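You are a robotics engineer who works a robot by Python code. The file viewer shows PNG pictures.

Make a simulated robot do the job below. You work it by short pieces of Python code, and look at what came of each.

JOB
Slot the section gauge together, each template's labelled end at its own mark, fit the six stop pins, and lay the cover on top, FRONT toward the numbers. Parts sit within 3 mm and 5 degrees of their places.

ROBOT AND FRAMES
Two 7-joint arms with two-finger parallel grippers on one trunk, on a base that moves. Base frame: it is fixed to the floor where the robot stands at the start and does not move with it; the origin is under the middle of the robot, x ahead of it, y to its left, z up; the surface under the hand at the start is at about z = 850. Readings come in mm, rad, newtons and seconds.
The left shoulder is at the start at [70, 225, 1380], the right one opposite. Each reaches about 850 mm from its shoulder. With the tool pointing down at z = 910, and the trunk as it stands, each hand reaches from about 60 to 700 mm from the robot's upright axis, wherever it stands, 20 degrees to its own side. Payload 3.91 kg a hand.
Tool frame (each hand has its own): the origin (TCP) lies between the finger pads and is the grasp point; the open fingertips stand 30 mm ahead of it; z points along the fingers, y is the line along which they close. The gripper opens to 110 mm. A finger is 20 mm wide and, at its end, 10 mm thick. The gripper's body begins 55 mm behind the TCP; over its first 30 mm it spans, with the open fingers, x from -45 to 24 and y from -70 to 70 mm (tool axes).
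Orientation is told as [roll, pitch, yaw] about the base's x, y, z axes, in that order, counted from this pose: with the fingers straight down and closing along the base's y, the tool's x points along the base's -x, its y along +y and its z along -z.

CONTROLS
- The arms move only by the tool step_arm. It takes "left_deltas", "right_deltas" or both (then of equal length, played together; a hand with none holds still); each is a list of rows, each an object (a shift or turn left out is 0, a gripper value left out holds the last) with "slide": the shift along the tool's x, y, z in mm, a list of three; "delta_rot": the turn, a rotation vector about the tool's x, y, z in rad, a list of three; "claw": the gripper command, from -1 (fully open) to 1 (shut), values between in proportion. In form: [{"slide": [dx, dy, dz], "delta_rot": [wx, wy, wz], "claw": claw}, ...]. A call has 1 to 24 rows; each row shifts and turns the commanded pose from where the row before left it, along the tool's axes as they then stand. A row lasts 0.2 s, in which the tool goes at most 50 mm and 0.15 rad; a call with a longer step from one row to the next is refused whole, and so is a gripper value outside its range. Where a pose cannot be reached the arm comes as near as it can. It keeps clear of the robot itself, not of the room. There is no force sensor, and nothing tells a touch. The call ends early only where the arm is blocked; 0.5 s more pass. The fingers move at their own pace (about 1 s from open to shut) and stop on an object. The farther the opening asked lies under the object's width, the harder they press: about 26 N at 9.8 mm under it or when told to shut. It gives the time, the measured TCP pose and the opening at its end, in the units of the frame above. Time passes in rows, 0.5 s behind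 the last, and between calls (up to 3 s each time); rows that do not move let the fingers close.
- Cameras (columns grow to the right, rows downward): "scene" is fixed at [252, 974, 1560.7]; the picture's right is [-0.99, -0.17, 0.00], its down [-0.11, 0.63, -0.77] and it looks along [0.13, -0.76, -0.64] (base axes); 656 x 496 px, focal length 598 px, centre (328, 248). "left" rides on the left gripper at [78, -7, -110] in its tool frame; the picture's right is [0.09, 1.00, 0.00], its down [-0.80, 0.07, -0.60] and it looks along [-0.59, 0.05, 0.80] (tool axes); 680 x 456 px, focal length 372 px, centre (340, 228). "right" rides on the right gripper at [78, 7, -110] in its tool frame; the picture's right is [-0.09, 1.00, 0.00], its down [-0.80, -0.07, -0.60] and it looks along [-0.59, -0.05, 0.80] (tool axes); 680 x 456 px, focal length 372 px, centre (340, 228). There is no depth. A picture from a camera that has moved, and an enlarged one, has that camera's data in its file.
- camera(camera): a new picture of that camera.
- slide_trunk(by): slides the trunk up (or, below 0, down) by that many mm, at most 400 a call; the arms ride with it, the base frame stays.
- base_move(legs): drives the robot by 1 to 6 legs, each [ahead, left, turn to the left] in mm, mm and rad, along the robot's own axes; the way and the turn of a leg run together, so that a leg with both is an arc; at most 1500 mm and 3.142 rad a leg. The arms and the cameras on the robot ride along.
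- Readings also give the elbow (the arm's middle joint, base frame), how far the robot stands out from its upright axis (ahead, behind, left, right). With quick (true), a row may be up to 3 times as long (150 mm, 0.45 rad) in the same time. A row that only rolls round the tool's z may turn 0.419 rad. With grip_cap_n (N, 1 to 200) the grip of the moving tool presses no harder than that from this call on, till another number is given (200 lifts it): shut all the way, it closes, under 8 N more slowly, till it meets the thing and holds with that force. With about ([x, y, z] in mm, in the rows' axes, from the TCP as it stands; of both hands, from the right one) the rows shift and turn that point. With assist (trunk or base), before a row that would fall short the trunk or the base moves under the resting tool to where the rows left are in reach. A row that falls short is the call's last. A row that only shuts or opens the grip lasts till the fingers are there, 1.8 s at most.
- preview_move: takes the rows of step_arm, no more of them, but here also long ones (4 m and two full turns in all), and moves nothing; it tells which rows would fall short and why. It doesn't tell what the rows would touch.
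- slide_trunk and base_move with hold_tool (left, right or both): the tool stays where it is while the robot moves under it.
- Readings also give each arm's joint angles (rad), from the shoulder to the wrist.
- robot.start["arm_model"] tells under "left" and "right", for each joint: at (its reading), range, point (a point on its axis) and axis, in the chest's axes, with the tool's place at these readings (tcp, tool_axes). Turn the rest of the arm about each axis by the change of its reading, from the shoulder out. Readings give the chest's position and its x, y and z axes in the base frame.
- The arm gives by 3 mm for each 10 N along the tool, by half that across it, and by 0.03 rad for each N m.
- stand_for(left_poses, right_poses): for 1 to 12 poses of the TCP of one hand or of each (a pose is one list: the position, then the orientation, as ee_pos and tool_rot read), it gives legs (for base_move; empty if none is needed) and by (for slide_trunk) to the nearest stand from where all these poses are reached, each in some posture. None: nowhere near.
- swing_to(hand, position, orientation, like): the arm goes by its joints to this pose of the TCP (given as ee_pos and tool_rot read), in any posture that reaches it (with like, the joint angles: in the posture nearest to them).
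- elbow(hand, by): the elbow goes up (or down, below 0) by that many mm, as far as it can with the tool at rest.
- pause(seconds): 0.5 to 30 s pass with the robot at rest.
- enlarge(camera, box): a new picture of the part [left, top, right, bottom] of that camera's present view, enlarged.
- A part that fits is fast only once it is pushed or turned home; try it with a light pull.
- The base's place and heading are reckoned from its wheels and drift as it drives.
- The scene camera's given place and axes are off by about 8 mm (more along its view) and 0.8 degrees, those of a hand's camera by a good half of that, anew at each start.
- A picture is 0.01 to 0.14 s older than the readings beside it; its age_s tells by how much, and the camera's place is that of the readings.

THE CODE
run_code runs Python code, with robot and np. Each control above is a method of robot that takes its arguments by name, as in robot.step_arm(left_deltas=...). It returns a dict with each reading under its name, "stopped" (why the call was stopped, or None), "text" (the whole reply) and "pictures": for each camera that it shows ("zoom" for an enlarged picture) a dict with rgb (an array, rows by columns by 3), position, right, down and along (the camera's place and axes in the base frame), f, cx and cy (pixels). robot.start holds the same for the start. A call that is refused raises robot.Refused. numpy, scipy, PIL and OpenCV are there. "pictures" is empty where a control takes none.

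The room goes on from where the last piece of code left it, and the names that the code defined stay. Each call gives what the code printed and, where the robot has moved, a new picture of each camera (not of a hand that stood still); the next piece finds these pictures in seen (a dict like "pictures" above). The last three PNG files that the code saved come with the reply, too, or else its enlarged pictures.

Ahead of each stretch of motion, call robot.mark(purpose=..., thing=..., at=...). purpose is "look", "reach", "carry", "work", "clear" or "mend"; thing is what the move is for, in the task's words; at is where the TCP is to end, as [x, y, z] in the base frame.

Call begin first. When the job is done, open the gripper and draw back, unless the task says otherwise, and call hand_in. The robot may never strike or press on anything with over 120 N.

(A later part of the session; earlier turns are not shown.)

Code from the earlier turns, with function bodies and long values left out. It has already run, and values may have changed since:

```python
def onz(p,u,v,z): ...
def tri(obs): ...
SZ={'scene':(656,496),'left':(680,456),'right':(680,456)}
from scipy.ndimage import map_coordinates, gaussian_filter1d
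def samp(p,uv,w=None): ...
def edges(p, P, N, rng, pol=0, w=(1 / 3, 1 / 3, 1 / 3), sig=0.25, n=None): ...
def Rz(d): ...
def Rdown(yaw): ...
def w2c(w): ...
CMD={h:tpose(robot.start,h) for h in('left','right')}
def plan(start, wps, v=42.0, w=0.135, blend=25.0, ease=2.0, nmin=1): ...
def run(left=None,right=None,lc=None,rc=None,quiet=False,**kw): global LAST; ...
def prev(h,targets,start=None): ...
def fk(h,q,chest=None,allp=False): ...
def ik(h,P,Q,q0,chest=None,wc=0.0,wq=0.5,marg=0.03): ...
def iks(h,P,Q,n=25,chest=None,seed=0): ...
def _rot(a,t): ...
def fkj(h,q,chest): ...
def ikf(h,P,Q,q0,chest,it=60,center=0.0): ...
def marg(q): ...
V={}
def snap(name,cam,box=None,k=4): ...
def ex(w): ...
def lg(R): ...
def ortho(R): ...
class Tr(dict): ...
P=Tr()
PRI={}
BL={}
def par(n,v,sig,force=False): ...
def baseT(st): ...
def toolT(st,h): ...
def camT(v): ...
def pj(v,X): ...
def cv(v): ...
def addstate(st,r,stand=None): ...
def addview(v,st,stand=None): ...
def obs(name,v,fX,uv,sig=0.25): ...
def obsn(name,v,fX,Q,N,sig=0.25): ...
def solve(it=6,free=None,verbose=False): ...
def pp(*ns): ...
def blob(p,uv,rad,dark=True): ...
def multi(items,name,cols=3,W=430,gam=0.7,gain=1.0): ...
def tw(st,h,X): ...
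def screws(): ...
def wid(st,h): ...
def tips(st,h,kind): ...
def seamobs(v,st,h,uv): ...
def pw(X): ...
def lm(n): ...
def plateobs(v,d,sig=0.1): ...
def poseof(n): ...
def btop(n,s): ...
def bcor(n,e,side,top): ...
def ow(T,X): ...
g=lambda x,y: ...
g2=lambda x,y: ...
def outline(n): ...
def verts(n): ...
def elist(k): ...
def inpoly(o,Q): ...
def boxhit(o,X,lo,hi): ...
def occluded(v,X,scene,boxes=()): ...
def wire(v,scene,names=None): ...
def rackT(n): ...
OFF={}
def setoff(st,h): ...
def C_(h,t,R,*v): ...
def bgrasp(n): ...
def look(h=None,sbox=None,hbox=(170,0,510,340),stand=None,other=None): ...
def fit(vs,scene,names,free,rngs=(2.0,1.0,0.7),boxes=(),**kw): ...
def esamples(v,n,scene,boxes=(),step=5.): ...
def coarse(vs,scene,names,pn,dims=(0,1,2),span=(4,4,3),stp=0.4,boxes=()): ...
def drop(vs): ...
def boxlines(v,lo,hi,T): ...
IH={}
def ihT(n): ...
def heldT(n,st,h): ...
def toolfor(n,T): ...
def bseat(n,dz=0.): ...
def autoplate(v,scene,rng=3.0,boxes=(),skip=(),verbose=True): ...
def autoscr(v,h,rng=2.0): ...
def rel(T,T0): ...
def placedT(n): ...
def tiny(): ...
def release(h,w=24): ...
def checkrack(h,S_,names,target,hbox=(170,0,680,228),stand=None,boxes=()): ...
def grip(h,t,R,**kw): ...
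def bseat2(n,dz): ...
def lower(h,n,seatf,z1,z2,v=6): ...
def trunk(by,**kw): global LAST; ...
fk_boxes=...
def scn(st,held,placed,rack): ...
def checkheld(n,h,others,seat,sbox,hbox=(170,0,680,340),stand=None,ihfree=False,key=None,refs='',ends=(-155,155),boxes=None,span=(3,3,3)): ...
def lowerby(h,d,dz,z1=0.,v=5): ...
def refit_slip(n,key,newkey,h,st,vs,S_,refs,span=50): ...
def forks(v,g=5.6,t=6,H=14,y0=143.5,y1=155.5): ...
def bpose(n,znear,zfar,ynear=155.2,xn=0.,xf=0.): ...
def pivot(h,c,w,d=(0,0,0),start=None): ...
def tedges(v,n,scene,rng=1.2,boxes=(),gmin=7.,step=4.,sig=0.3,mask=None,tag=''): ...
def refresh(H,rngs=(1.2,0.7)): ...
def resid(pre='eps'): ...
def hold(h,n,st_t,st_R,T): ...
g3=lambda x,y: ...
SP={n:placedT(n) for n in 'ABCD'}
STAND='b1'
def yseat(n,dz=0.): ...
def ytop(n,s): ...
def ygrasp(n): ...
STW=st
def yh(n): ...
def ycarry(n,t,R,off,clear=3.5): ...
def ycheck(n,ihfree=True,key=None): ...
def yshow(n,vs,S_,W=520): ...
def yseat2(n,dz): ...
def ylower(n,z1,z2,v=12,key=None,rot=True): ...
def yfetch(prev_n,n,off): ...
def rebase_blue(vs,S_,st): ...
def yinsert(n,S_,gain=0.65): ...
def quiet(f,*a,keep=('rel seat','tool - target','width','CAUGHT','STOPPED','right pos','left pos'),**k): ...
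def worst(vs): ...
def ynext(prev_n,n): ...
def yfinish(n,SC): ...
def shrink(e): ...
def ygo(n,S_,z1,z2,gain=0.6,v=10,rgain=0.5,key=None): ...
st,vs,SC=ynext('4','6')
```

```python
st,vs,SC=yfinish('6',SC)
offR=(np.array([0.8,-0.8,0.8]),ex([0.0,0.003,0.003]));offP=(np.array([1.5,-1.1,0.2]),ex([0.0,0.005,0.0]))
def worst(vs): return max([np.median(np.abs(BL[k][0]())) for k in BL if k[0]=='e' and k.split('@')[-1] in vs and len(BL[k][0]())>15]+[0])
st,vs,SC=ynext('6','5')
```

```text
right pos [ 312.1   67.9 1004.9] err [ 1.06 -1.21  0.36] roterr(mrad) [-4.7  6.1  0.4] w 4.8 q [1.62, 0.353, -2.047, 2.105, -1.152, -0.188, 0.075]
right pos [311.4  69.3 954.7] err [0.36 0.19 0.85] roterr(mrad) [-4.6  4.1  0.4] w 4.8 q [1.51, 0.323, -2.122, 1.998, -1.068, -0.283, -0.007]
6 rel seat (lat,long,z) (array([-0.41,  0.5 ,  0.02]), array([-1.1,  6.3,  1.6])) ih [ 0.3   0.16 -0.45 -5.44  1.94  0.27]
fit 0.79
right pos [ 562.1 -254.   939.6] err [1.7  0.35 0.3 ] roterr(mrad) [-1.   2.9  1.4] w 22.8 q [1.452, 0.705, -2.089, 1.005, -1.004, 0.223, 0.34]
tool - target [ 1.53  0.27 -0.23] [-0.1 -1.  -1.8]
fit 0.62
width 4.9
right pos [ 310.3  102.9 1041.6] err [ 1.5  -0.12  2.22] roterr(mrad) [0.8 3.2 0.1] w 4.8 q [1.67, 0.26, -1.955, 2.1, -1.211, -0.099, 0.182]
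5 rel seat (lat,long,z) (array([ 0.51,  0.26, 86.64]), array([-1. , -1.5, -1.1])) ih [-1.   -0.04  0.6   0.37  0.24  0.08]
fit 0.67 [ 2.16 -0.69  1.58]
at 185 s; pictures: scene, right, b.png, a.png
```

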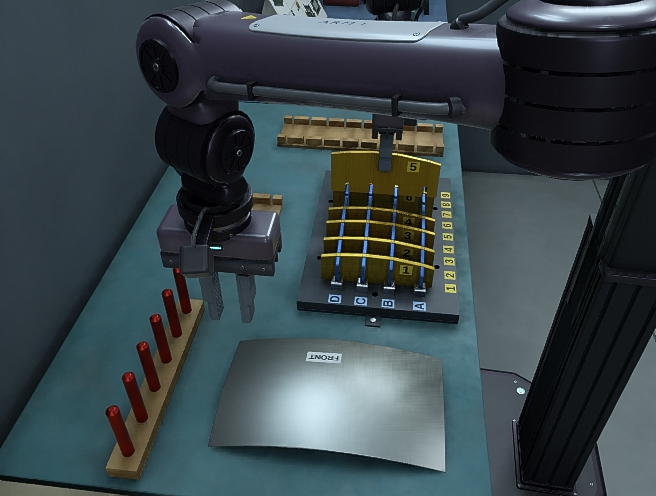

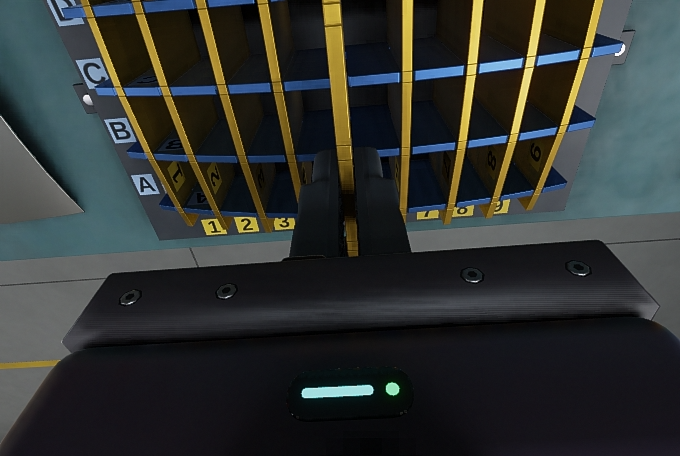

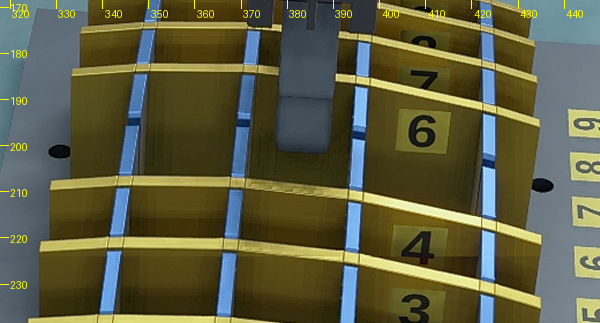

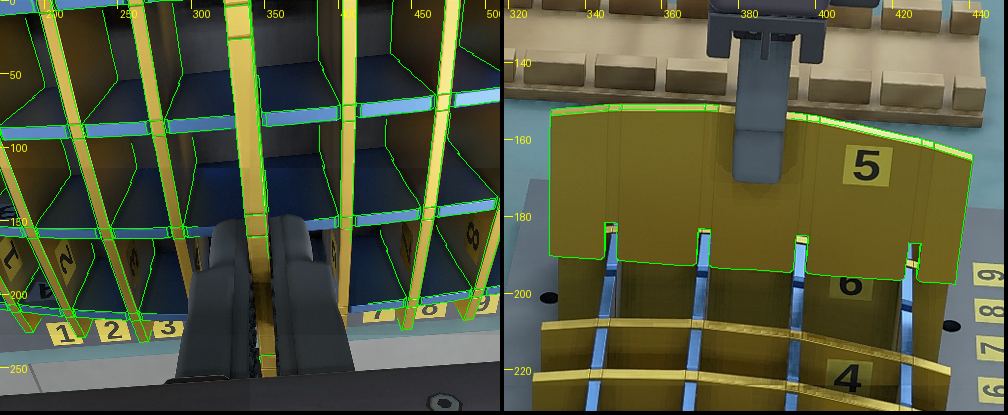

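```python
st,vs,SC=yfinish('5',SC)
par('pl5',np.zeros(6),[0.4,0.4,0.05,0.2,5,3]);SP['5']=placedT('5')
quiet(multi,[('Lw',[480,0,600,120]),('Lw',[430,105,550,225]),('S0',[100,400,160,480]),('Sw',[100,400,130,430]),('L0',[540,170,680,250]),('S0',[165,260,210,320])],'a',W=450)
```

```text
right pos [ 311.3  100.4 1004.7] err [ 2.22 -2.37  2.6 ] roterr(mrad) [ 1.6  2.7 -0.5] w 4.8 q [1.593, 0.241, -2.021, 2.037, -1.157, -0.18, 0.131]
right pos [310.8 101.5 953.4] err [ 1.72 -1.27  1.66] roterr(mrad) [ 1.6  2.7 -0.5] w 4.8 q [1.51, 0.204, -2.112, 1.936, -1.066, -0.251, 0.061]
5 rel seat (lat,long,z) (array([-0.3 ,  0.61,  0.06]), array([-0.3, -0.8, -1.5])) ih [-1.   -0.04  0.6   0.37  0.24  0.08]
fit 0.64
at 188 s; pictures: scene, right, b.png, a.png
```

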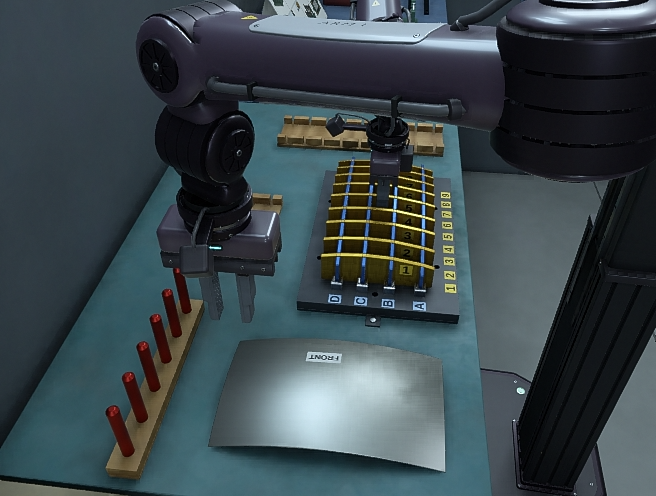

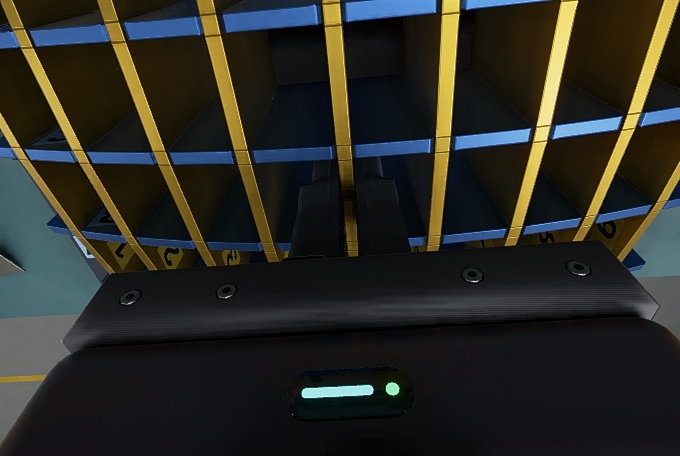

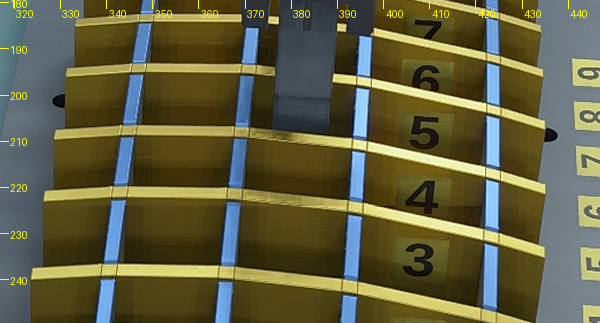

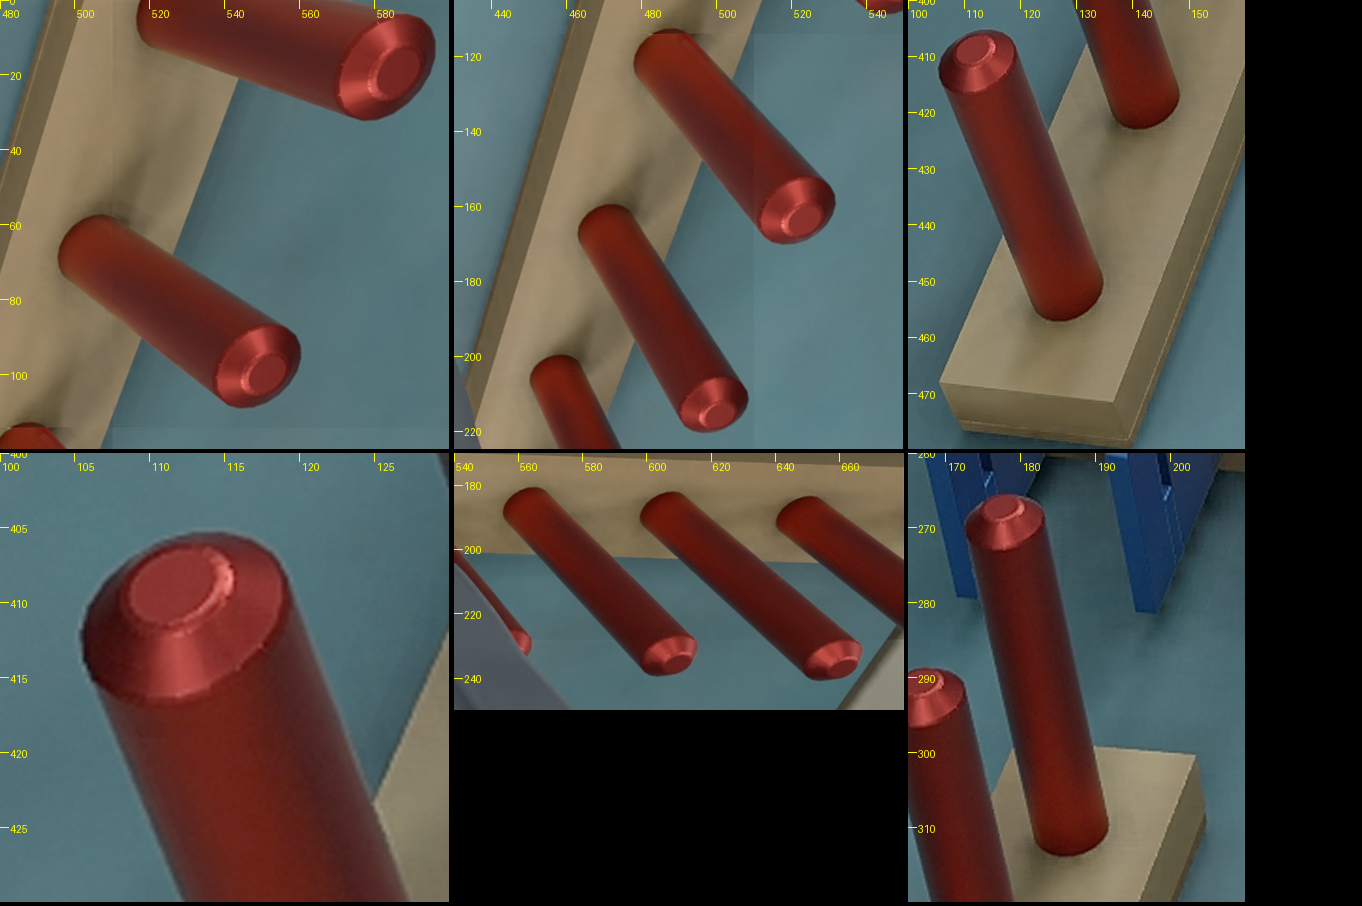

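```python
solve(2,free=['d_'+STW+'left'])
X6,e6=tri([(cv('S0'),112.2,408.6),(cv('Lw'),586,18.5)]);X1=onz(cv('S0'),177.7,267.3,X6[2]);print(X6,e6,X1,np.linalg.norm(X6-X1)/5)
par('psh',[8,X6[2]-866,4,4,4.7,12,1.5],[1,5,1,1,0.5,4,1],force=True)  # r, height over shoulder, top r, chamfer height, spigot r, spigot length, tip chamfer
par('pz',[866],3,force=True)
for i in range(6): par('pin%d'%(i+1),list((X1+(X6-X1)*i/5)[:2])+[0,0],[4,4,8,8],force=True)
def pinrack(i):
    def f():
        v=P['pin%d'%i];return np.array([v[0],v[1],P['pz'][0]]),ex([v[2]*1e-3,v[3]*1e-3,0])
    return f
def pinpts(v,fT,spec):
    r,H,rt,c,rs,Ls,ct=P['psh'];t,R=fT();o=(camT(v)[0]-t)@R;a0=np.arctan2(o[1],o[0]);D=np.hypot(o[0],o[1]);out=[]
    kind,u=spec[:,0],spec[:,1]
    rad=np.choose(kind.astype(int),[r,r,rt,r,r,rs,rs,rs,rs-ct]);sgn=np.where((kind==0)|(kind==5),1,-1)
    sil=(kind<2)|(kind==5)|(kind==6)
    ang=np.where(sil,a0+sgn*np.arccos(np.clip(rad/max(D,1e-3),0,1)),a0+u)
    z=np.choose(kind.astype(int),[u*(H-c),u*(H-c),H+0*u,H-c+0*u,0*u,-u*(Ls-ct),-u*(Ls-ct),-(Ls-ct)+0*u,-Ls+0*u])
    return ow((t,R),np.c_[rad*np.cos(ang),rad*np.sin(ang),z])
def pinspec(spigot=False,top=True):
    s=[(k,u) for k in(0,1) for u in np.linspace(.04,.96,22)]
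    if top: s+=[(2,u) for u in np.linspace(-3.1,3.1,14)]+[(3,u) for u in np.linspace(-2,2,12)]
    s+=[(4,u) for u in np.linspace(-1.4,1.4,12)]
    if spigot: s+=[(k,u) for k in(5,6) for u in np.linspace(.3,.95,5)]+[(7,u) for u in np.linspace(-1.3,1.3,8)]
    return np.array(s,float)
def pedges(v,name,fT,rng=1.5,scene={},spigot=False,top=True,others=(),sig=None):
    p=V[v];sp_=pinspec(spigot,top);X=pinpts(v,fT,sp_);s2=sp_.copy();s2[:,1]+=0.01;uv=pj(v,X);T=pj(v,pinpts(v,fT,s2))-uv
    N=np.c_[T[:,1],-T[:,0]]/np.linalg.norm(T,axis=1)[:,None];Wp,Hp=SZ[p['cam']];c,R=camT(v)
    ok=((X-c)@R[:,2]>20)&(uv[:,0]>3)&(uv[:,0]<Wp-3)&(uv[:,1]>3)&(uv[:,1]<Hp-3)
    bx=[(g,[-8,-8,0],[8,8,P['psh'][1]]) for g in others]
    if ok.any(): ok[ok]=~occluded(v,X[ok],scene,bx)
    t,Rp_=fT();o=(c-t)@Rp_;d=(X-t)@Rp_
    with np.errstate(all='ignore'): hit=d+(o-d)*((0-d[:,2])/(o[2]-d[:,2]))[:,None]
    ok&=~((sp_[:,0]>=5)&(np.hypot(hit[:,0],hit[:,1])<P['psh'][0]+0.4))
    key='p'+name+'@'+v;BL.pop(key,None)
    if ok.sum()<3: return
    Q,g,tt=edges(p,uv[ok],N[ok],rng,0,None,sig=0.2 if v[0]=='S' else 0.35);k=(g>6)&(np.abs(tt)<0.95*rng)
    if k.sum()<3: return
    sp2=sp_[ok][k];obsn('p'+name,v,lambda:pinpts(v,fT,sp2),Q[k],N[ok][k],sig or (0.2 if v[0]=='S' else 0.4))
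def pwire(v,fT,spigot=False): return pj(v,pinpts(v,fT,pinspec(spigot)))
PINS={i:pinrack(i) for i in range(1,7)}
autoplate('Lw',SP,3.0)
quiet(multi,[('Lw',[430,0,620,280],dict(pts=np.vstack([pwire('Lw',f) for f in PINS.values()]))),('S0',[100,260,210,480],dict(pts=np.vstack([pwire('S0',f) for f in PINS.values()])))],'a',W=700)
```

```text
[578.24 602.48 961.59] [np.float64(0.32678218929381303), np.float64(0.326782189293664)] [591.71 353.37 961.59] 49.89383388030622
Lw plate marks []
at 188 s; pictures: a.png
```

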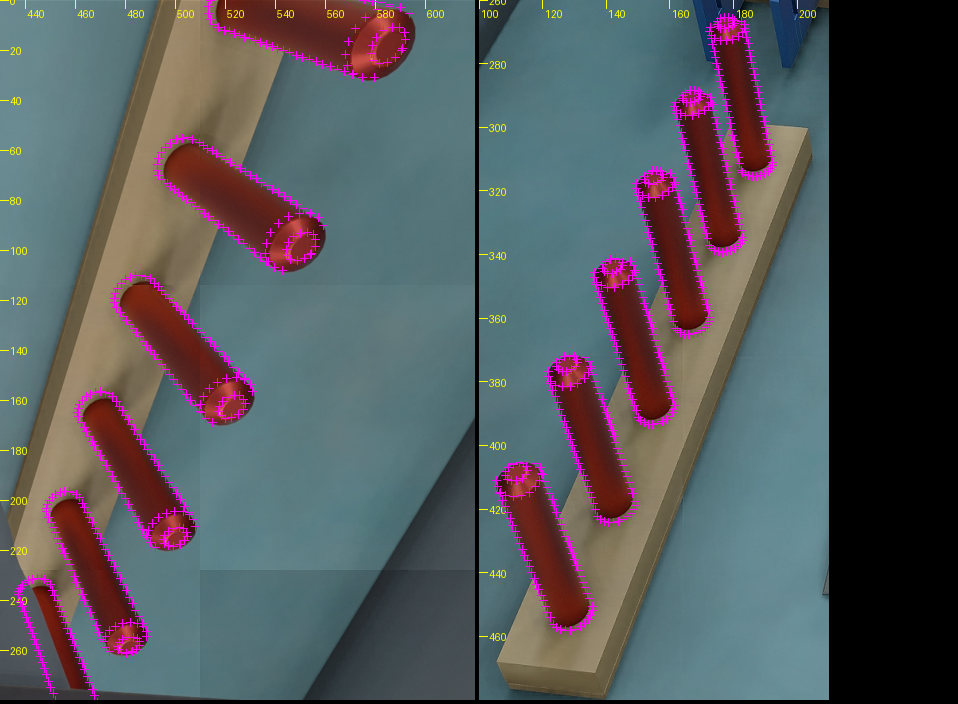

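```python
P['psh'][0]=7.2;P['pz'][0]=868;P['psh'][1]-=2
fr=['psh','pz','pin*','d_'+STW+'left']
# gauge surface from the templates' tops
A_=[];b_=[]
for b,x in zip('ABCD',P['mt']):
    for y in np.linspace(-150,150,11): A_.append([1,x/100,(x/100)**2,y/150,(y/150)**2,x*y/15000]);b_.append(btop(b,y))
gs=np.linalg.lstsq(np.array(A_),np.array(b_),rcond=None)[0];print('surface',gs,np.std(np.array(A_)@gs-b_))
par('cvs',list(gs),[0.01,0.01,3,0.01,3,0.3],force=True);par('cvd',[92,155],[6,6],force=True)
def hs(x,y,c=None):
    c=P['cvs'] if c is None else c;x=np.asarray(x,float);y=np.asarray(y,float)
    return c[0]+c[1]*x/100+c[2]*(x/100)**2+c[3]*y/150+c[4]*(y/150)**2+c[5]*x*y/15000
def cvpts(uv):
    b,a=P['cvd'];x,y=np.asarray(uv,float)[:,0]*b,np.asarray(uv,float)[:,1]*a;return np.c_[x,y,hs(x,y)]
par('cov',[335,470,805,0,0,1625],[30,30,30,100,100,100],force=True)
def covT():
    v=P['cov'];return v[:3].copy(),ex([0,0,v[5]*1e-3])@ex([v[3]*1e-3,v[4]*1e-3,0])
obs('cvc','S0',lambda:ow(covT(),cvpts([(-1,-1),(-1,1),(1,1),(1,-1)])),[(240,340),(442,358),(445,471),(208,446)],1.0)
obs('cvc','Lw',lambda:ow(covT(),cvpts([(1,-1),(-1,1)])),[(403,27),(105,179)],1.5)
solve(8,free=['cov','cvd'])
def cspec(n=30):
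    u=np.linspace(-.97,.97,n);o=np.ones(n);w=np.linspace(-.95,.95,n*2//3);o2=np.ones(len(w))
    return np.vstack([np.c_[-o,u],np.c_[o,u],np.c_[w,-o2],np.c_[w,o2]]),np.vstack([np.c_[0*o,o],np.c_[0*o,o],np.c_[o2,0*o2],np.c_[o2,0*o2]])
def cedges(v,fT,rng,scene={},boxes=(),mask=None,gmin=5):
    p=V[v];S_,D_=cspec(45);X=ow(fT(),cvpts(S_));uv=pj(v,X);T=pj(v,ow(fT(),cvpts(S_+0.01*D_)))-uv;N=np.c_[T[:,1],-T[:,0]]/np.linalg.norm(T,axis=1)[:,None]
    Wp,Hp=SZ[p['cam']];c,R=camT(v);ok=((X-c)@R[:,2]>20)&(uv[:,0]>3)&(uv[:,0]<Wp-3)&(uv[:,1]>3)&(uv[:,1]<Hp-3)
    if ok.any(): ok[ok]=~occluded(v,X[ok],scene,boxes)
    if mask is not None: ok&=mask(S_,uv)
    BL.pop('ecov@'+v,None)
    if ok.sum()<3: return
    Q,g,tt=edges(p,uv[ok],N[ok],rng,0,None,sig=0.2 if v[0]=='S' else 0.35);k=(g>gmin)&(np.abs(tt)<0.95*rng);S2=S_[ok][k]
    obsn('ecov',v,lambda:ow(fT(),cvpts(S2)),Q[k],N[ok][k],0.3 if v[0]=='S' else 0.5)
for rng in(3,2,1.2,0.8):
    for v in('S0','Lw','L0'):
        for i in PINS: pedges(v,'in%d'%i,PINS[i],rng*(0.6 if v[0]=='S' else 1),others=[PINS[j] for j in PINS if j!=i])
    for v in('S0','Lw','L0','R23','R24'): cedges(v,covT,rng*(1 if v[0]=='S' else 1.5),SP if v[0]=='R' else {},mask=(lambda S_,uv:uv[:,0]>172) if v[0]=='R' else None)
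    solve(4,free=fr+['cov','cvd','cvs'])
resid('p');print([(k,round(float(np.median(np.abs(BL[k][0]()))),2)) for k in BL if k.startswith('ecov')])
pp('psh','pz',*['pin%d'%i for i in PINS],'cov','cvd','cvs','d_'+STW+'left')
print('corners',ow(covT(),cvpts([(-1,-1),(-1,1),(1,1),(1,-1)])));print('edge mids',ow(covT(),cvpts([(-1,0),(1,0),(0,1),(0,-1),(0,0)])))
def cwire(v,fT):
    u=np.linspace(-1,1,21);o=np.ones(21);return [pj(v,ow(fT(),cvpts(s))) for s in(np.c_[-o,u],np.c_[o,u],np.c_[u,-o],np.c_[u,o])]
quiet(multi,[('Lw',[30,0,620,280],dict(pts=np.vstack([pwire('Lw',f)[::3] for f in PINS.values()]),lines=cwire('Lw',covT))),('S0',[100,300,500,496],dict(lines=cwire('S0',covT)))],'a',cols=1,W=1100)
```

```text
surface [ 81.74   5.17 -13.56  -6.93 -22.84  -0.06] 0.13429447306998943
plate@S0 38 0.26; plate@L1 2 0.71; plate@R0 2 0.57; plate@R1 2 0.08; plate@L3 10 0.24; plate@L4 10 0.37; plate@L5 6 0.18; plate@L7 12 0.25; plate@L8 8 0.42; plate@L10 2 0.14; plate@L12 2 0.08; plate@L13 2 0.04; plate@R15 2 0.40; plate@R17 2 0.07; plate@R18 2 0.07; plate@R19 2 0.07; plate@R20 2 0.06; plate@L21 18 0.30; pin1@S0 81 0.31; pin2@S0 80 0.18; pin3@S0 82 0.19; pin4@S0 79 0.29; pin5@S0 77 0.21; pin6@S0 76 0.18; pin2@Lw 52 0.22; pin3@Lw 80 0.18; pin4@Lw 80 0.18; pin5@Lw 78 0.19; pin6@Lw 49 0.22; pin1@L0 6 0.14; pin2@L0 5 0.17; pin3@L0 81 0.20; pin4@L0 81 0.27; pin5@L0 35 0.27; 
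[('ecov@S0', 0.33), ('ecov@Lw', 0.39), ('ecov@L0', 0.19), ('ecov@R23', 0.13), ('ecov@R24', 0.63)]
psh [ 7.82 92.33  3.8   4.19  4.7  12.    1.5 ] +- [0.01 0.1  0.03 0.07 0.5  4.   1.  ]
pz [869.26] +- [0.07]
pin1 [592.32 352.99  -0.81  -0.96] +- [0.1  0.13 2.01 1.6 ]
pin2 [589.54 403.06   0.01   0.34] +- [0.09 0.12 1.75 1.36]
pin3 [586.8  453.08   1.27   0.2 ] +- [0.06 0.07 1.13 1.  ]
pin4 [584.03 503.05   1.25   1.11] +- [0.06 0.07 1.06 0.98]
pin5 [581.24 553.01   2.43   3.64] +- [0.06 0.06 1.05 1.08]
pin6 [578.61 602.88   1.66   2.97] +- [0.09 0.08 1.11 1.24]
cov [ 335.84  464.03  802.24   46.92   54.53 1625.1 ] +- [0.05 0.13 0.39 0.91 1.3  0.48]
cvd [ 91.9  154.82] +- [0.07 0.09]
cvs [ 81.74   5.17 -13.29  -6.93 -22.33   0.19] +- [0.01 0.01 0.42 0.01 0.22 0.13]
d_s22left [-0.46  0.72 -0.15 -0.42  1.03 -0.33] +- [0.18 0.15 0.13 0.62 0.58 0.39]
corners [[497.53 383.42 849.17]
 [188.03 366.19 849.06]
 [178.26 549.99 848.87]
 [487.74 567.18 848.28]]
edge mids [[343.82 376.16 872.84]
 [334.04 559.94 872.31]
 [183.64 458.73 860.16]
 [493.13 475.94 859.92]
 [339.43 468.69 883.77]]
at 188 s; pictures: a.png
```

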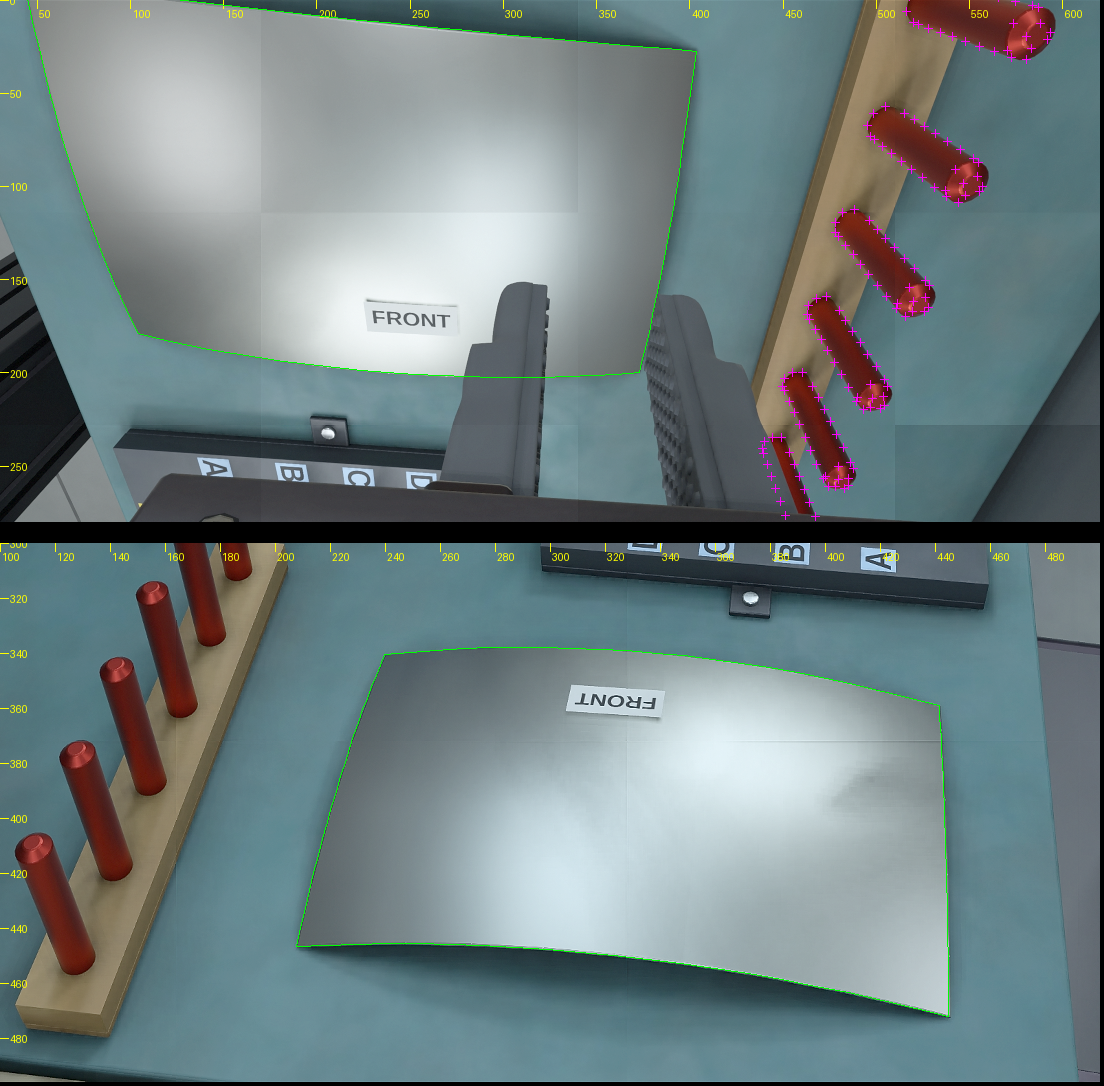

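```python
def Rtool(yaw,tilt=0.):   # wrist leans toward the camera side by tilt (deg)
    return Rdown(yaw)@ex([0,-np.radians(tilt),0])
print(Rtool(-87,25)[:,2],Rtool(93,30)[:,2])
PLAN={1:('hR',25,19),2:('hFR',0,18),3:('hBR',0,15.5),4:('hFL',0,18),5:('hBL',0,18),6:('hL',0,18)}
def pgrasp(i):
    hn,tl,dp=PLAN[i];t,_=PINS[i]();R=Rtool(-87,tl);top=t+[0,0,P['psh'][1]]
    if tl==0: return top+[0,0,30-dp],R
    return top-[0,0,12]-R[:,2]*(30-8),R
def pseat(hn,dz=0.): return pw(np.array(lm(hn),float)+[0,0,dz])[0],np.eye(3)
seq=[]
for i in PLAN:
    t,R=pgrasp(i);d=t-PINS[i]()[0];s=pseat(PLAN[i][0])[0]+d;hh=120 if i<3 else 60
    one=[(t+[0,0,35],R),(t,R),(t+[0,0,hh],R),(s+[0,0,hh],R),(s,R),(s+[0,0,35],R)]
    print(i,t,s);prev('left',one)
prev('right',[(CMD['right'][0]+[0,0,55],CMD['right'][1]),([320,-270,1080],Rtool(93,30))]);tiny()
```

```text
[ 0.02 -0.42 -0.91] [-0.03  0.5  -0.87]
1 [591.83 362.27 969.52] [318.77 -53.03 970.59]
left left hand would fall short: row 4, 5, 6 (row 4: the arm would meet the other arm; short by 195.0 mm and 0.0 rad; the last pose is in reach with the trunk moved by -400.0 mm; with assist the robot looks for a place from which the rows are in reach)
2 [589.54 403.06 973.58] [213.49  11.64 974.65]
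left left hand would fall short: row 4, 5, 6 (row 4: the arm would meet the other arm; short by 240.0 mm and 0.0 rad; another posture of the arm reaches the last pose; with assist the robot looks for a place from which the rows are in reach)
3 [586.8  453.08 976.08] [416.35  22.71 977.15]
left left hand would fall short: row 4, 5, 6 (row 4: the arm would meet the other arm; short by 34.0 mm and 0.0 rad; the last pose is in reach with the trunk moved by -300.0 mm; with assist the robot looks for a place from which the rows are in reach)
4 [584.03 503.05 973.58] [204.22 181.56 974.65]
left every row is in reach
5 [581.24 553.01 973.58] [407.08 192.63 974.65]
left every row is in reach
6 [578.61 602.88 973.58] [301.31 266.58 974.65]
left every row is in reach
right every row is in reach
at 188 s; pictures: scene, a.png
```

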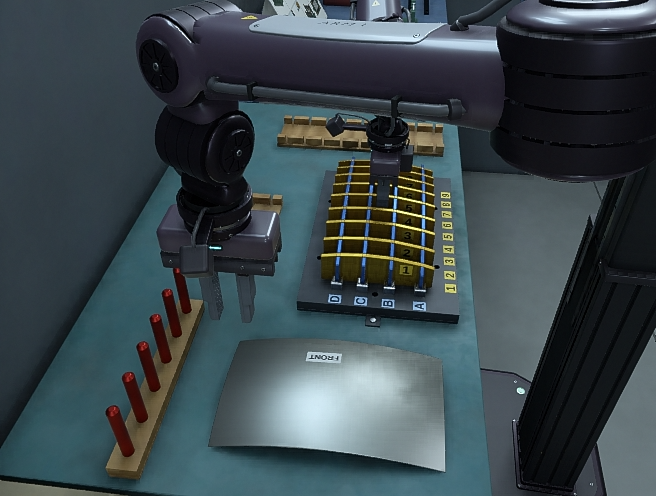

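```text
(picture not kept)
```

```python
p0,R_=CMD['right']
robot.mark(purpose='clear',thing='template 5',at=[320.,-270.,1080.])
release('right',16)
ps=plan(CMD['right'],[([p0[0],p0[1],1008.],R_,30),([320,-270,1080],Rtool(93,30))],blend=18,w=0.145)
k=next(i for i,q in enumerate(ps) if q[0][2]>1000)
r=run(right=ps,rc=[None]*(k+1)+[-1.0])
for i in (1,2,3):
    t,R=pgrasp(i);d=t-PINS[i]()[0];s=pseat(PLAN[i][0])[0]+d;hh=120 if i<3 else 60
    prev('left',[(t+[0,0,35],R),(t,R),(t+[0,0,hh],R),(s+[0,0,hh],R),(s,R),(s+[0,0,35],R)])
```

```text
right pos [ 323.6 -270.2 1079.9] err [ 3.6 -0.2 -0.1] roterr(mrad) [0.3 1.8 4.8] w 110.3 q [1.742, 1.737, -1.939, 1.892, -1.333, 0.429, 0.11]
t 193.3 stopped None base [-1.8, 123.3, 0.004] chest [4.7, 122.8, 1386.4]
left every row is in reach
left every row is in reach
left every row is in reach
at 193 s; pictures: scene, right
```

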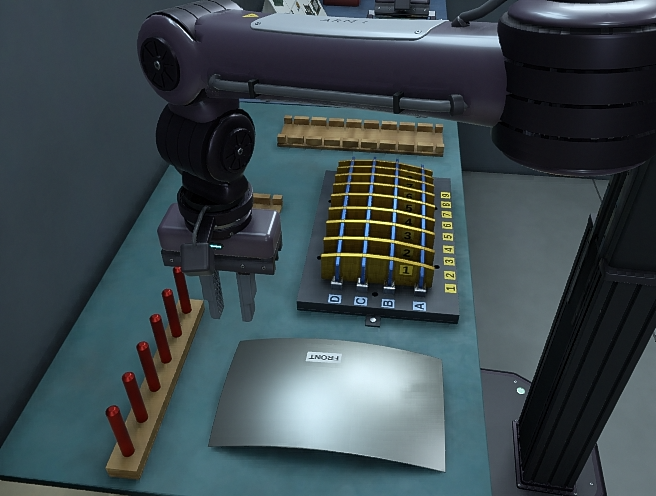

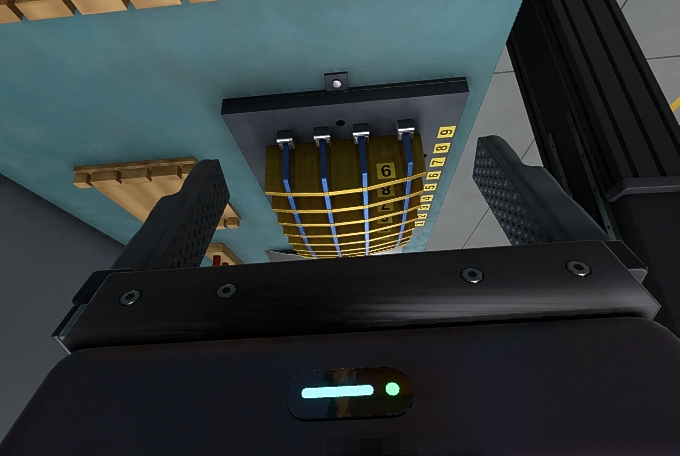

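```python
st,vs=look('right',(300,124,464,372),(170,0,510,340),STAND);V[vs[0]]['box']=[170,0,510,340]
ALL='ABCD123456789';fr=['d_'+st+'right']
autoplate(vs[0],SP,4.0);solve(3,free=fr);autoplate(vs[0],SP,1.5);solve(3,free=fr)
for n in '123456789': PRI['pl'+n]=(np.zeros(6),np.array([0.4,0.4,1.0,5,5,3]))
for k in [k for k in BL if k[0]=='e' and k[1] in 'ABCD' and int(V[k.split('@')[-1]]['st'][1:])>22]: del BL[k]
# keep the seat reference fixed from here on
YS0=np.mean([P['pl'+b][1] for b in 'ABCD'])
def yseat(n,dz=0.): return pw([0,P['ms'][int(n)-1]+P['bso'][0]+YS0,dz])[0],ex([0,0,P['plate'][3]*1e-3+np.pi/2])
quiet(fit,vs,SP,ALL,fr+['pl'+n for n in ALL],rngs=(1.2,0.8),boxes=fk_boxes)
for n in ALL: print(n,P['pl'+n].round(1),end=' | ')
print(worst(vs))
OFF['left']=(np.array([-1.5,0.5,0.]),ex([-0.002,0.001,0.002]))
t,R=pgrasp(1)
robot.mark(purpose='reach',thing='stop pin 1',at=[float(x) for x in t])
r=run(left=plan(CMD['left'],[C_('left',t+[0,0,38],R),C_('left',t,R,18)],blend=14),lc=w2c(34))
def pincoarse(vs,fTs,pn,dims,span,stp=0.3,scene={},top=True):
    G=[];JJ=[];ts=np.arange(-22,22.01,0.25);sp_=pinspec(False,top);s2=sp_.copy();s2[:,1]+=0.01
    for v in vs:
        for fT in fTs:
            X=pinpts(v,fT,sp_);uv=pj(v,X);T=pj(v,pinpts(v,fT,s2))-uv;N=np.c_[T[:,1],-T[:,0]]/np.linalg.norm(T,axis=1)[:,None]
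            Wp,Hp=SZ[V[v]['cam']];c,R=camT(v);ok=((X-c)@R[:,2]>20)&(uv[:,0]>3)&(uv[:,0]<Wp-3)&(uv[:,1]>3)&(uv[:,1]<Hp-3)
            if ok.any(): ok[ok]=~occluded(v,X[ok],scene)
            if ok.sum()<3: continue
            f=lambda:(pj(v,pinpts(v,fT,sp_[ok]))*N[ok]).sum(1);f0=f();col=[]
            for d in dims:
                P[pn][d]+=0.5;col.append((f()-f0)/0.5);P[pn][d]-=0.5
            s=0.3 if v[0]=='S' else 0.8
            g=np.linalg.norm(gaussian_filter1d(samp(V[v],uv[ok][:,None]+ts[None,:,None]*N[ok][:,None]),s/0.25,axis=1,order=1),axis=2)*s/0.25
            G.append(g/(g+6));JJ.append(np.array(col).T)
    G=np.concatenate(G);JJ=np.concatenate(JJ)
    grid=np.stack(np.meshgrid(*[np.arange(-s,s+1e-6,stp) for s in span],indexing='ij'),-1).reshape(-1,len(dims))
    sc=np.concatenate([G[np.arange(len(G))[:,None],np.clip(np.round((JJ@gr.T+22)*4).astype(int),0,len(ts)-1)].mean(0) for gr in np.array_split(grid,max(1,len(grid)//2000))])
    b=grid[sc.argmax()];P[pn][list(dims)]+=b;print('pincoarse',pn,b,'score %.2f mean %.2f'%(sc.max(),sc.mean()))
def pcheckrack(i,t,R):
    c=pj('S0',t)[0];x0=float(np.clip(c[0]-82,0,492));y0=float(np.clip(c[1]-85,0,372))
    st,vs=look('left',(x0,y0,x0+164,y0+124),(170,0,510,340),STAND);fr=['d_'+st+'left']
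    autoscr(vs[1],'left',2.5);solve(3,free=fr)
    use=[j for j in(i,i+1) if j<=6]
    pincoarse(vs[:1],[PINS[j] for j in use],'d_'+st+'left',(0,1,2),(3,3,1.5))
    for rng in(2,1.2):
        for j in use: pedges(vs[0],'in%d'%j,PINS[j],rng,others=[PINS[k] for k in use if k!=j])
        solve(3,free=fr)
    print([(k,len(BL[k][0]()),round(float(np.median(np.abs(BL[k][0]()))),2)) for k in BL if k.split('@')[-1] in vs])
    print('tool - target',toolT(st,'left')[0]-t,(lg(toolT(st,'left')[1]@R.T)*1e3).round(1));setoff(st,'left')
    return st,vs
st,vs=pcheckrack(1,t,R)
quiet(multi,[(vs[0],[200,0,500,280],dict(pts=np.vstack([pwire(vs[0],PINS[j])[::2] for j in(1,2)]))),(vs[1],[130,200,240,320])],'a',W=500)
```

```text
R50 plate marks ['hR'] [-0.44  0.25]
R50 plate marks ['m6', 'm7', 'm8', 'm9', 'hR'] [0.1  0.02]
A [-0.2  0.2  0.  -0.  -1.8 -0.1] | B [-0.2  0.1  0.  -0.  -2.1  0.1] | C [-0.1 -0.1  0.   0.  -4.   0.2] | D [-0.1  0.2 -0.  -0.  -4.4  0.2] | 1 [ 0.1  0.2  0.2  0.6 -2.7  2.4] | 2 [-0.1  0.1  0.1 -0.   6.9  0.8] | 3 [-0.5  0.2 -0.2 -1.6  3.   2.8] | 4 [ 0.   0.5  0.2  0.6  7.7 -0.2] | 5 [-0.4  0.6  0.1 -0.2 -0.5 -1. ] | 6 [-0.1  0.6 -0.4  0.3 -1.   1.8] | 7 [ 0.1  0.4 -0.1 -0.6 -2.6  1.1] | 8 [ 0.3  0.3  0.5 -0.3 -3.2  1.4] | 9 [ 0.1  0.1 -0.   2.2 -2.3  2. ] | 1.3278639543898978
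left pos [591.9 361.9 969.9] err [-1.43  0.13  0.38] roterr(mrad) [-0.7  1.1  3.4] w 34.0 q [1.417, 0.635, -1.953, 1.012, -0.871, 0.513, 0.557]
t 196.2 stopped None base [-1.8, 123.3, 0.004] chest [5.1, 122.8, 1387.4]
pincoarse d_s51left [-0.   0.6 -0.3] score 0.64 mean 0.35
[('pin1@L51', 53, 0.32), ('pin2@L51', 50, 0.91)]
tool - target [ 0.02 -1.1  -0.49] [-0.3 -0.7 -2. ]
off left [-1.48 -0.6  -0.49] [-2.3  0.3 -0. ]
at 196 s; pictures: scene, left, a.png
```

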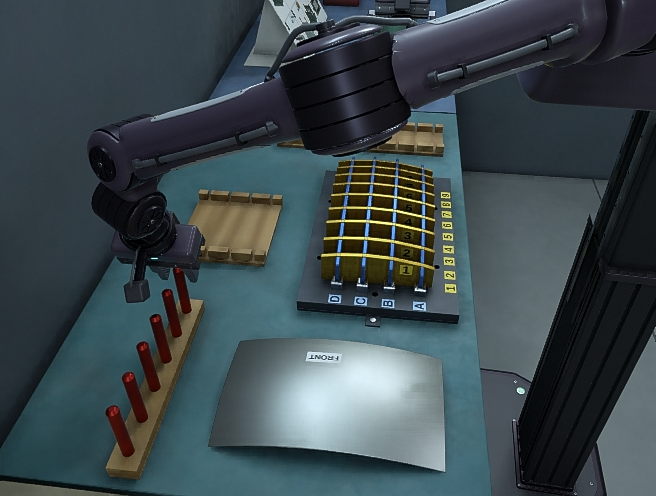

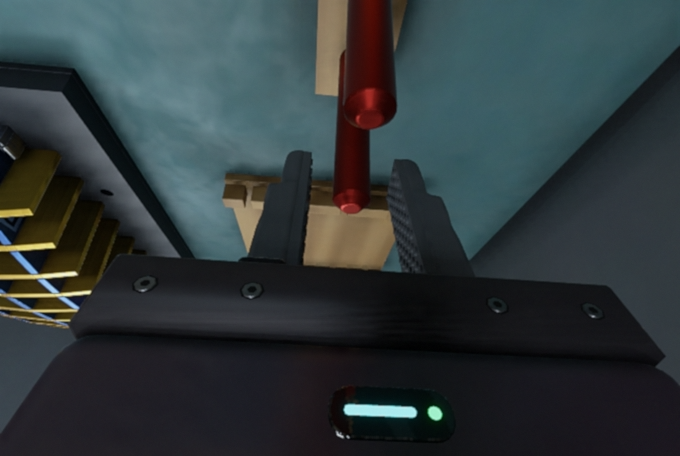

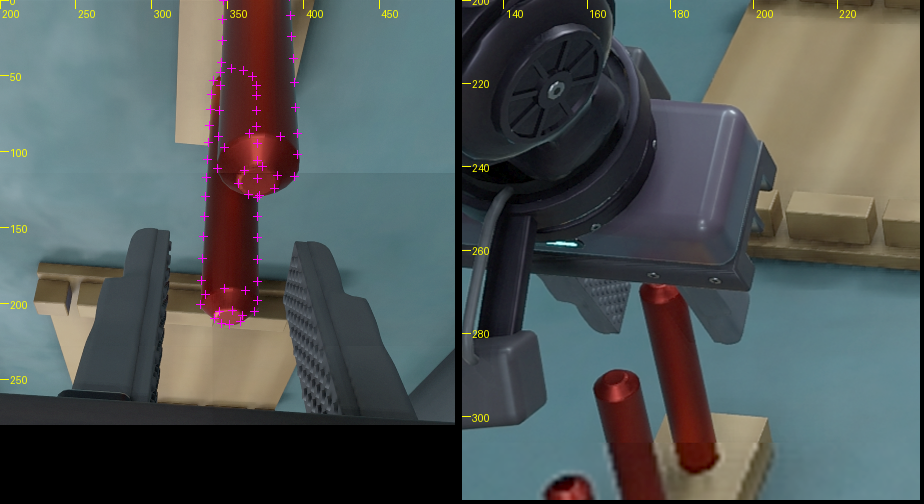

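```python
def pcarry(i,t,R,hover,off,via=None,hh=118):
    hn=PLAN[i][0]
    r=grip('left',t,R,quiet=True);print('width',r['left_width'])
    if not 11<r['left_width']<18: raise Exception('no grip')
    key='p%d'%i;T=(PINS[i]()[0],np.eye(3));a,A=R.T@(T[0]-t),R.T@T[1];a[1]=-0.1
    IH[key]=(a,A);par('ih'+key,np.zeros(6),[1.5,0.3,0.8,4,12,0.1],force=True)
    w=[C_('left',t+[0,0,48],R,22)]
    if off is not None: OFF['left']=off
    d=t-T[0];s=pseat(hn)[0]+d
    robot.mark(purpose='carry',thing='stop pin %d'%i,at=[float(x) for x in s])
    for q in via or []: w.append(C_('left',[q[0]+d[0],q[1]+d[1],t[2]+q[2]],R))
    w+=[C_('left',s+[0,0,hh],R),C_('left',s+[0,0,hover],R,22)]
    return run(left=plan(CMD['left'],w,blend=14))
r=pcarry(1,t,R,25,(np.array([-2.5,-0.8,0.5]),ex([0,0.003,0.001])),via=[(470,150,118)])
st,vs=look('left',(300,100,464,224),(170,0,510,340),STAND,other=('right',(255,0,425,228)))
V[vs[0]]['box']=[170,0,510,340];V[vs[1]]['box']=[255,0,425,228]
fT=lambda st=st:heldT('p1',st,'left')
quiet(multi,[(vs[0],[220,0,480,280],dict(pts=pwire(vs[0],fT,True)[::2])),(vs[1],[290,90,400,228],dict(pts=pwire(vs[1],fT,True)[::2])),(vs[1],[320,110,365,165])],'a',W=500)
```

```text
width 14.8
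left pos [319.9 -52.6 997.6] err [-1.37 -0.37  2.51] roterr(mrad) [-2.6  2.   0.9] w 14.8 q [1.34, 0.016, -1.864, 1.693, -0.846, -0.307, 1.593]
t 201.8 stopped None base [-1.8, 123.3, 0.004] chest [4.4, 119.7, 1387.7]
at 202 s; pictures: scene, left, a.png
```

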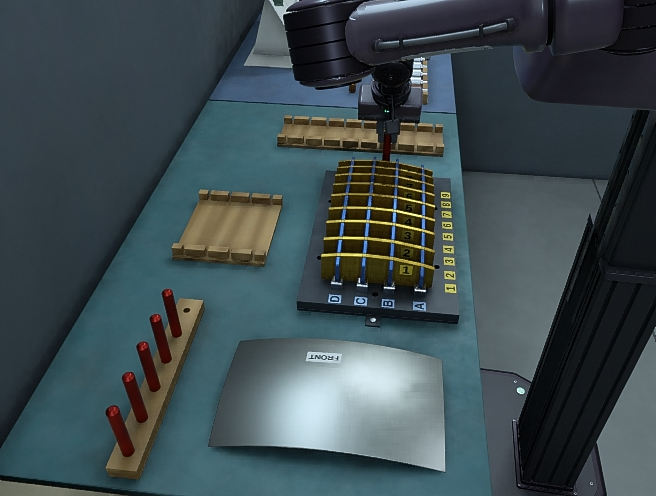

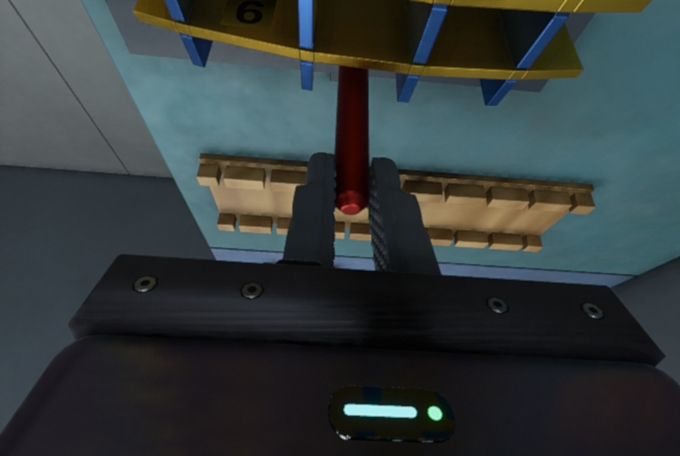

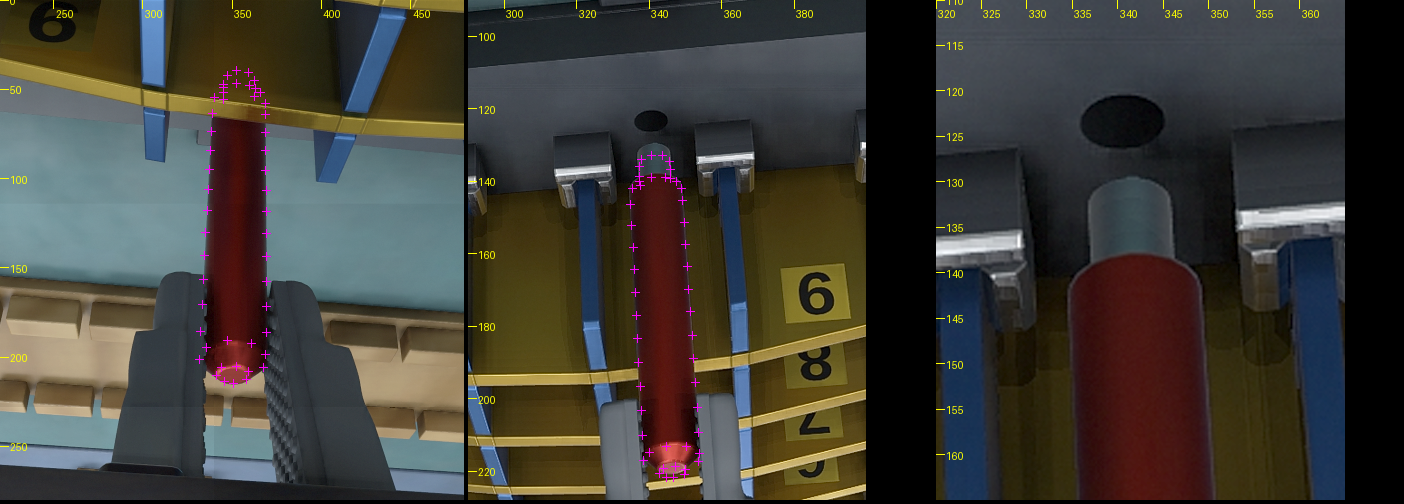

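```python
P['psh'][5]=15.5;PRI['psh'][0][5]=15.5;PRI['psh'][0][4]=4.85;P['psh'][4]=4.85;PRI['psh'][1][6]=0.01
def pfit(i,st,vs,refs=ALL,free=(),ih=True,spig=True):
    key='p%d'%i;fT=lambda:heldT(key,st,'left');hn=PLAN[i][0];vL=vs[0];fl=['d_'+st+'left']
    pb=[(fT,[-8.5,-8.5,-16],[8.5,8.5,93])]+[((lambda j=j:pseat(PLAN[j][0])),[-8.5,-8.5,0],[8.5,8.5,93]) for j in PLAN if j<i]
    for v in vs:
        if v[0]=='R':
            solve(2,free=['d_'+st+'right']);autoplate(v,SP,4.0,boxes=pb,verbose=False);solve(3,free=['d_'+st+'right'])
            fit([v],SP,ALL,['d_'+st+'right'],rngs=(1.2,0.8),boxes=fk_boxes+pb);autoplate(v,SP,1.5,boxes=pb);solve(3,free=['d_'+st+'right'])
        if v[0]=='S': autoscr(v,'left',2.5);solve(3,free=fl)
    coarse([vL],SP,refs,'d_'+st+'left',span=(3.3,3.3,3.3),stp=0.3,boxes=fk_boxes+pb);fit([vL],SP,refs,fl,boxes=fk_boxes+pb,rngs=(1.5,1.0))
    autoplate(vL,SP,1.5,boxes=pb);solve(3,free=fl)
    if ih: pincoarse(vs,[fT],'ih'+key,(0,2,4),(2,1.5,15),0.5,scene=SP)
    for rng in(2,1.2,0.8):
        for v in vs: pedges(v,key,fT,rng*(0.6 if v[0]=='S' else 1),SP,spigot=spig)
        solve(3,free=fl+(['ih'+key] if ih else [])+list(free))
    T=fT();s=pseat(hn)[0];tip=ow(T,[0,0,-P['psh'][5]])[0]-s
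    print('PIN',[(k,len(BL[k][0]()),round(float(np.median(np.abs(BL[k][0]()))),2)) for k in BL if k.split('@')[-1] in vs and k[0] in 'ps'],'gauge fit',round(worst([vL]),2))
    print('PIN tip - hole',tip,'shoulder',T[0]-s,'lean',(T[1][:2,2]*1e3).round(1),'ih',P['ih'+key]);setoff(st,'left')
    return fT,tip
fT,tip=quiet(pfit,1,st,vs,free=['psh'],keep=('PIN','off','marks'));pp('psh')
quiet(multi,[(vs[0],[220,0,480,280],dict(pts=pwire(vs[0],fT,True)[::2],lines=wire(vs[0],SP))),(vs[1],[320,110,365,165],dict(pts=pwire(vs[1],fT,True)))],'a',W=450)
```

```text
R52 plate marks ['m6'] [ 0.14 -0.02]
L52 plate marks [] 
PIN [('plate@R52', 2, 0.41), ('scrleft@S52', 8, 0.26), ('pp1@L52', 46, 0.21), ('pp1@R52', 83, 0.5), ('pp1@S52', 14, 0.17)] gauge fit 1.39
PIN tip - hole [-0.12 -0.78 11.64] shoulder [-0.1  -0.7  26.02] lean [1.9 5.7] ih [-0.93 -0.06  0.64  1.82 -5.14 -0.  ]
off left [-2.45 -0.33  1.71] [-0.4  3.5  1.3]
psh [ 7.84 92.32  3.87  4.17  5.08 14.38  1.5 ] +- [0.01 0.03 0.02 0.05 0.14 0.35 0.01]
at 202 s; pictures: a.png
```

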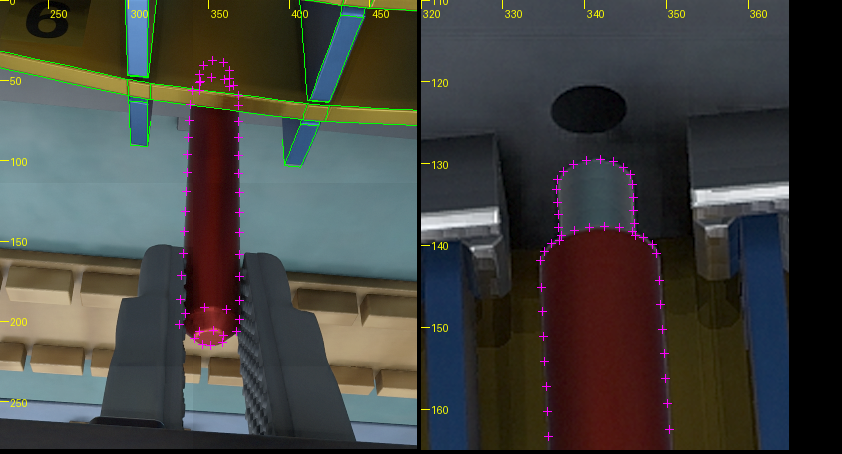

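```python
def pgo(tip,zs,v=6,z1=None):
    # correct the tip's sideways error, then sink till the shoulder is zs above the plate
    p,R=CMD['left'];zn=tip[2]+P['psh'][5];d=-shrink([tip[0],tip[1],0])
    z1=zn-1 if z1 is None else z1
    a=(p+d+[0,0,z1-zn],R);return run(left=[a]+plan(a,[(p+d+[0,0,zs-zn],R,v)],ease=1))
r=pgo(tip,16.0)
st,vs=look('left',(300,100,464,224),(170,0,510,228),STAND,other=('right',(255,0,425,228)))
V[vs[0]]['box']=[170,0,510,228];V[vs[1]]['box']=[255,0,425,228]
fT,tip=quiet(pfit,1,st,vs,ih=False,keep=('PIN','off'))
quiet(multi,[(vs[1],[325,112,360,147]),(vs[1],[325,112,360,147],dict(pts=pwire(vs[1],fT,True)))],'a',W=400)
```

```text
left pos [319.2 -52.1 986.3] err [-2.15 -0.38  1.23] roterr(mrad) [-2.6  2.   2.9] w 14.8 q [1.323, 0.016, -1.88, 1.677, -0.826, -0.314, 1.573]
t 203.0 stopped None base [-1.8, 123.3, 0.004] chest [4.4, 119.6, 1387.7]
PIN [('scrleft@S53', 8, 0.27), ('pp1@L53', 39, 0.19), ('pp1@R53', 80, 0.56), ('pp1@S53', 8, 0.16)] gauge fit 1.38
PIN tip - hole [ 0.16 -0.13  1.67] shoulder [ 0.17 -0.05 16.05] lean [1.1 5.6] ih [-0.93 -0.06  0.64  1.82 -5.14 -0.  ]
off left [-2.36 -0.19  1.75] [-0.4  2.7  2.6]
at 203 s; pictures: scene, left, a.png
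```

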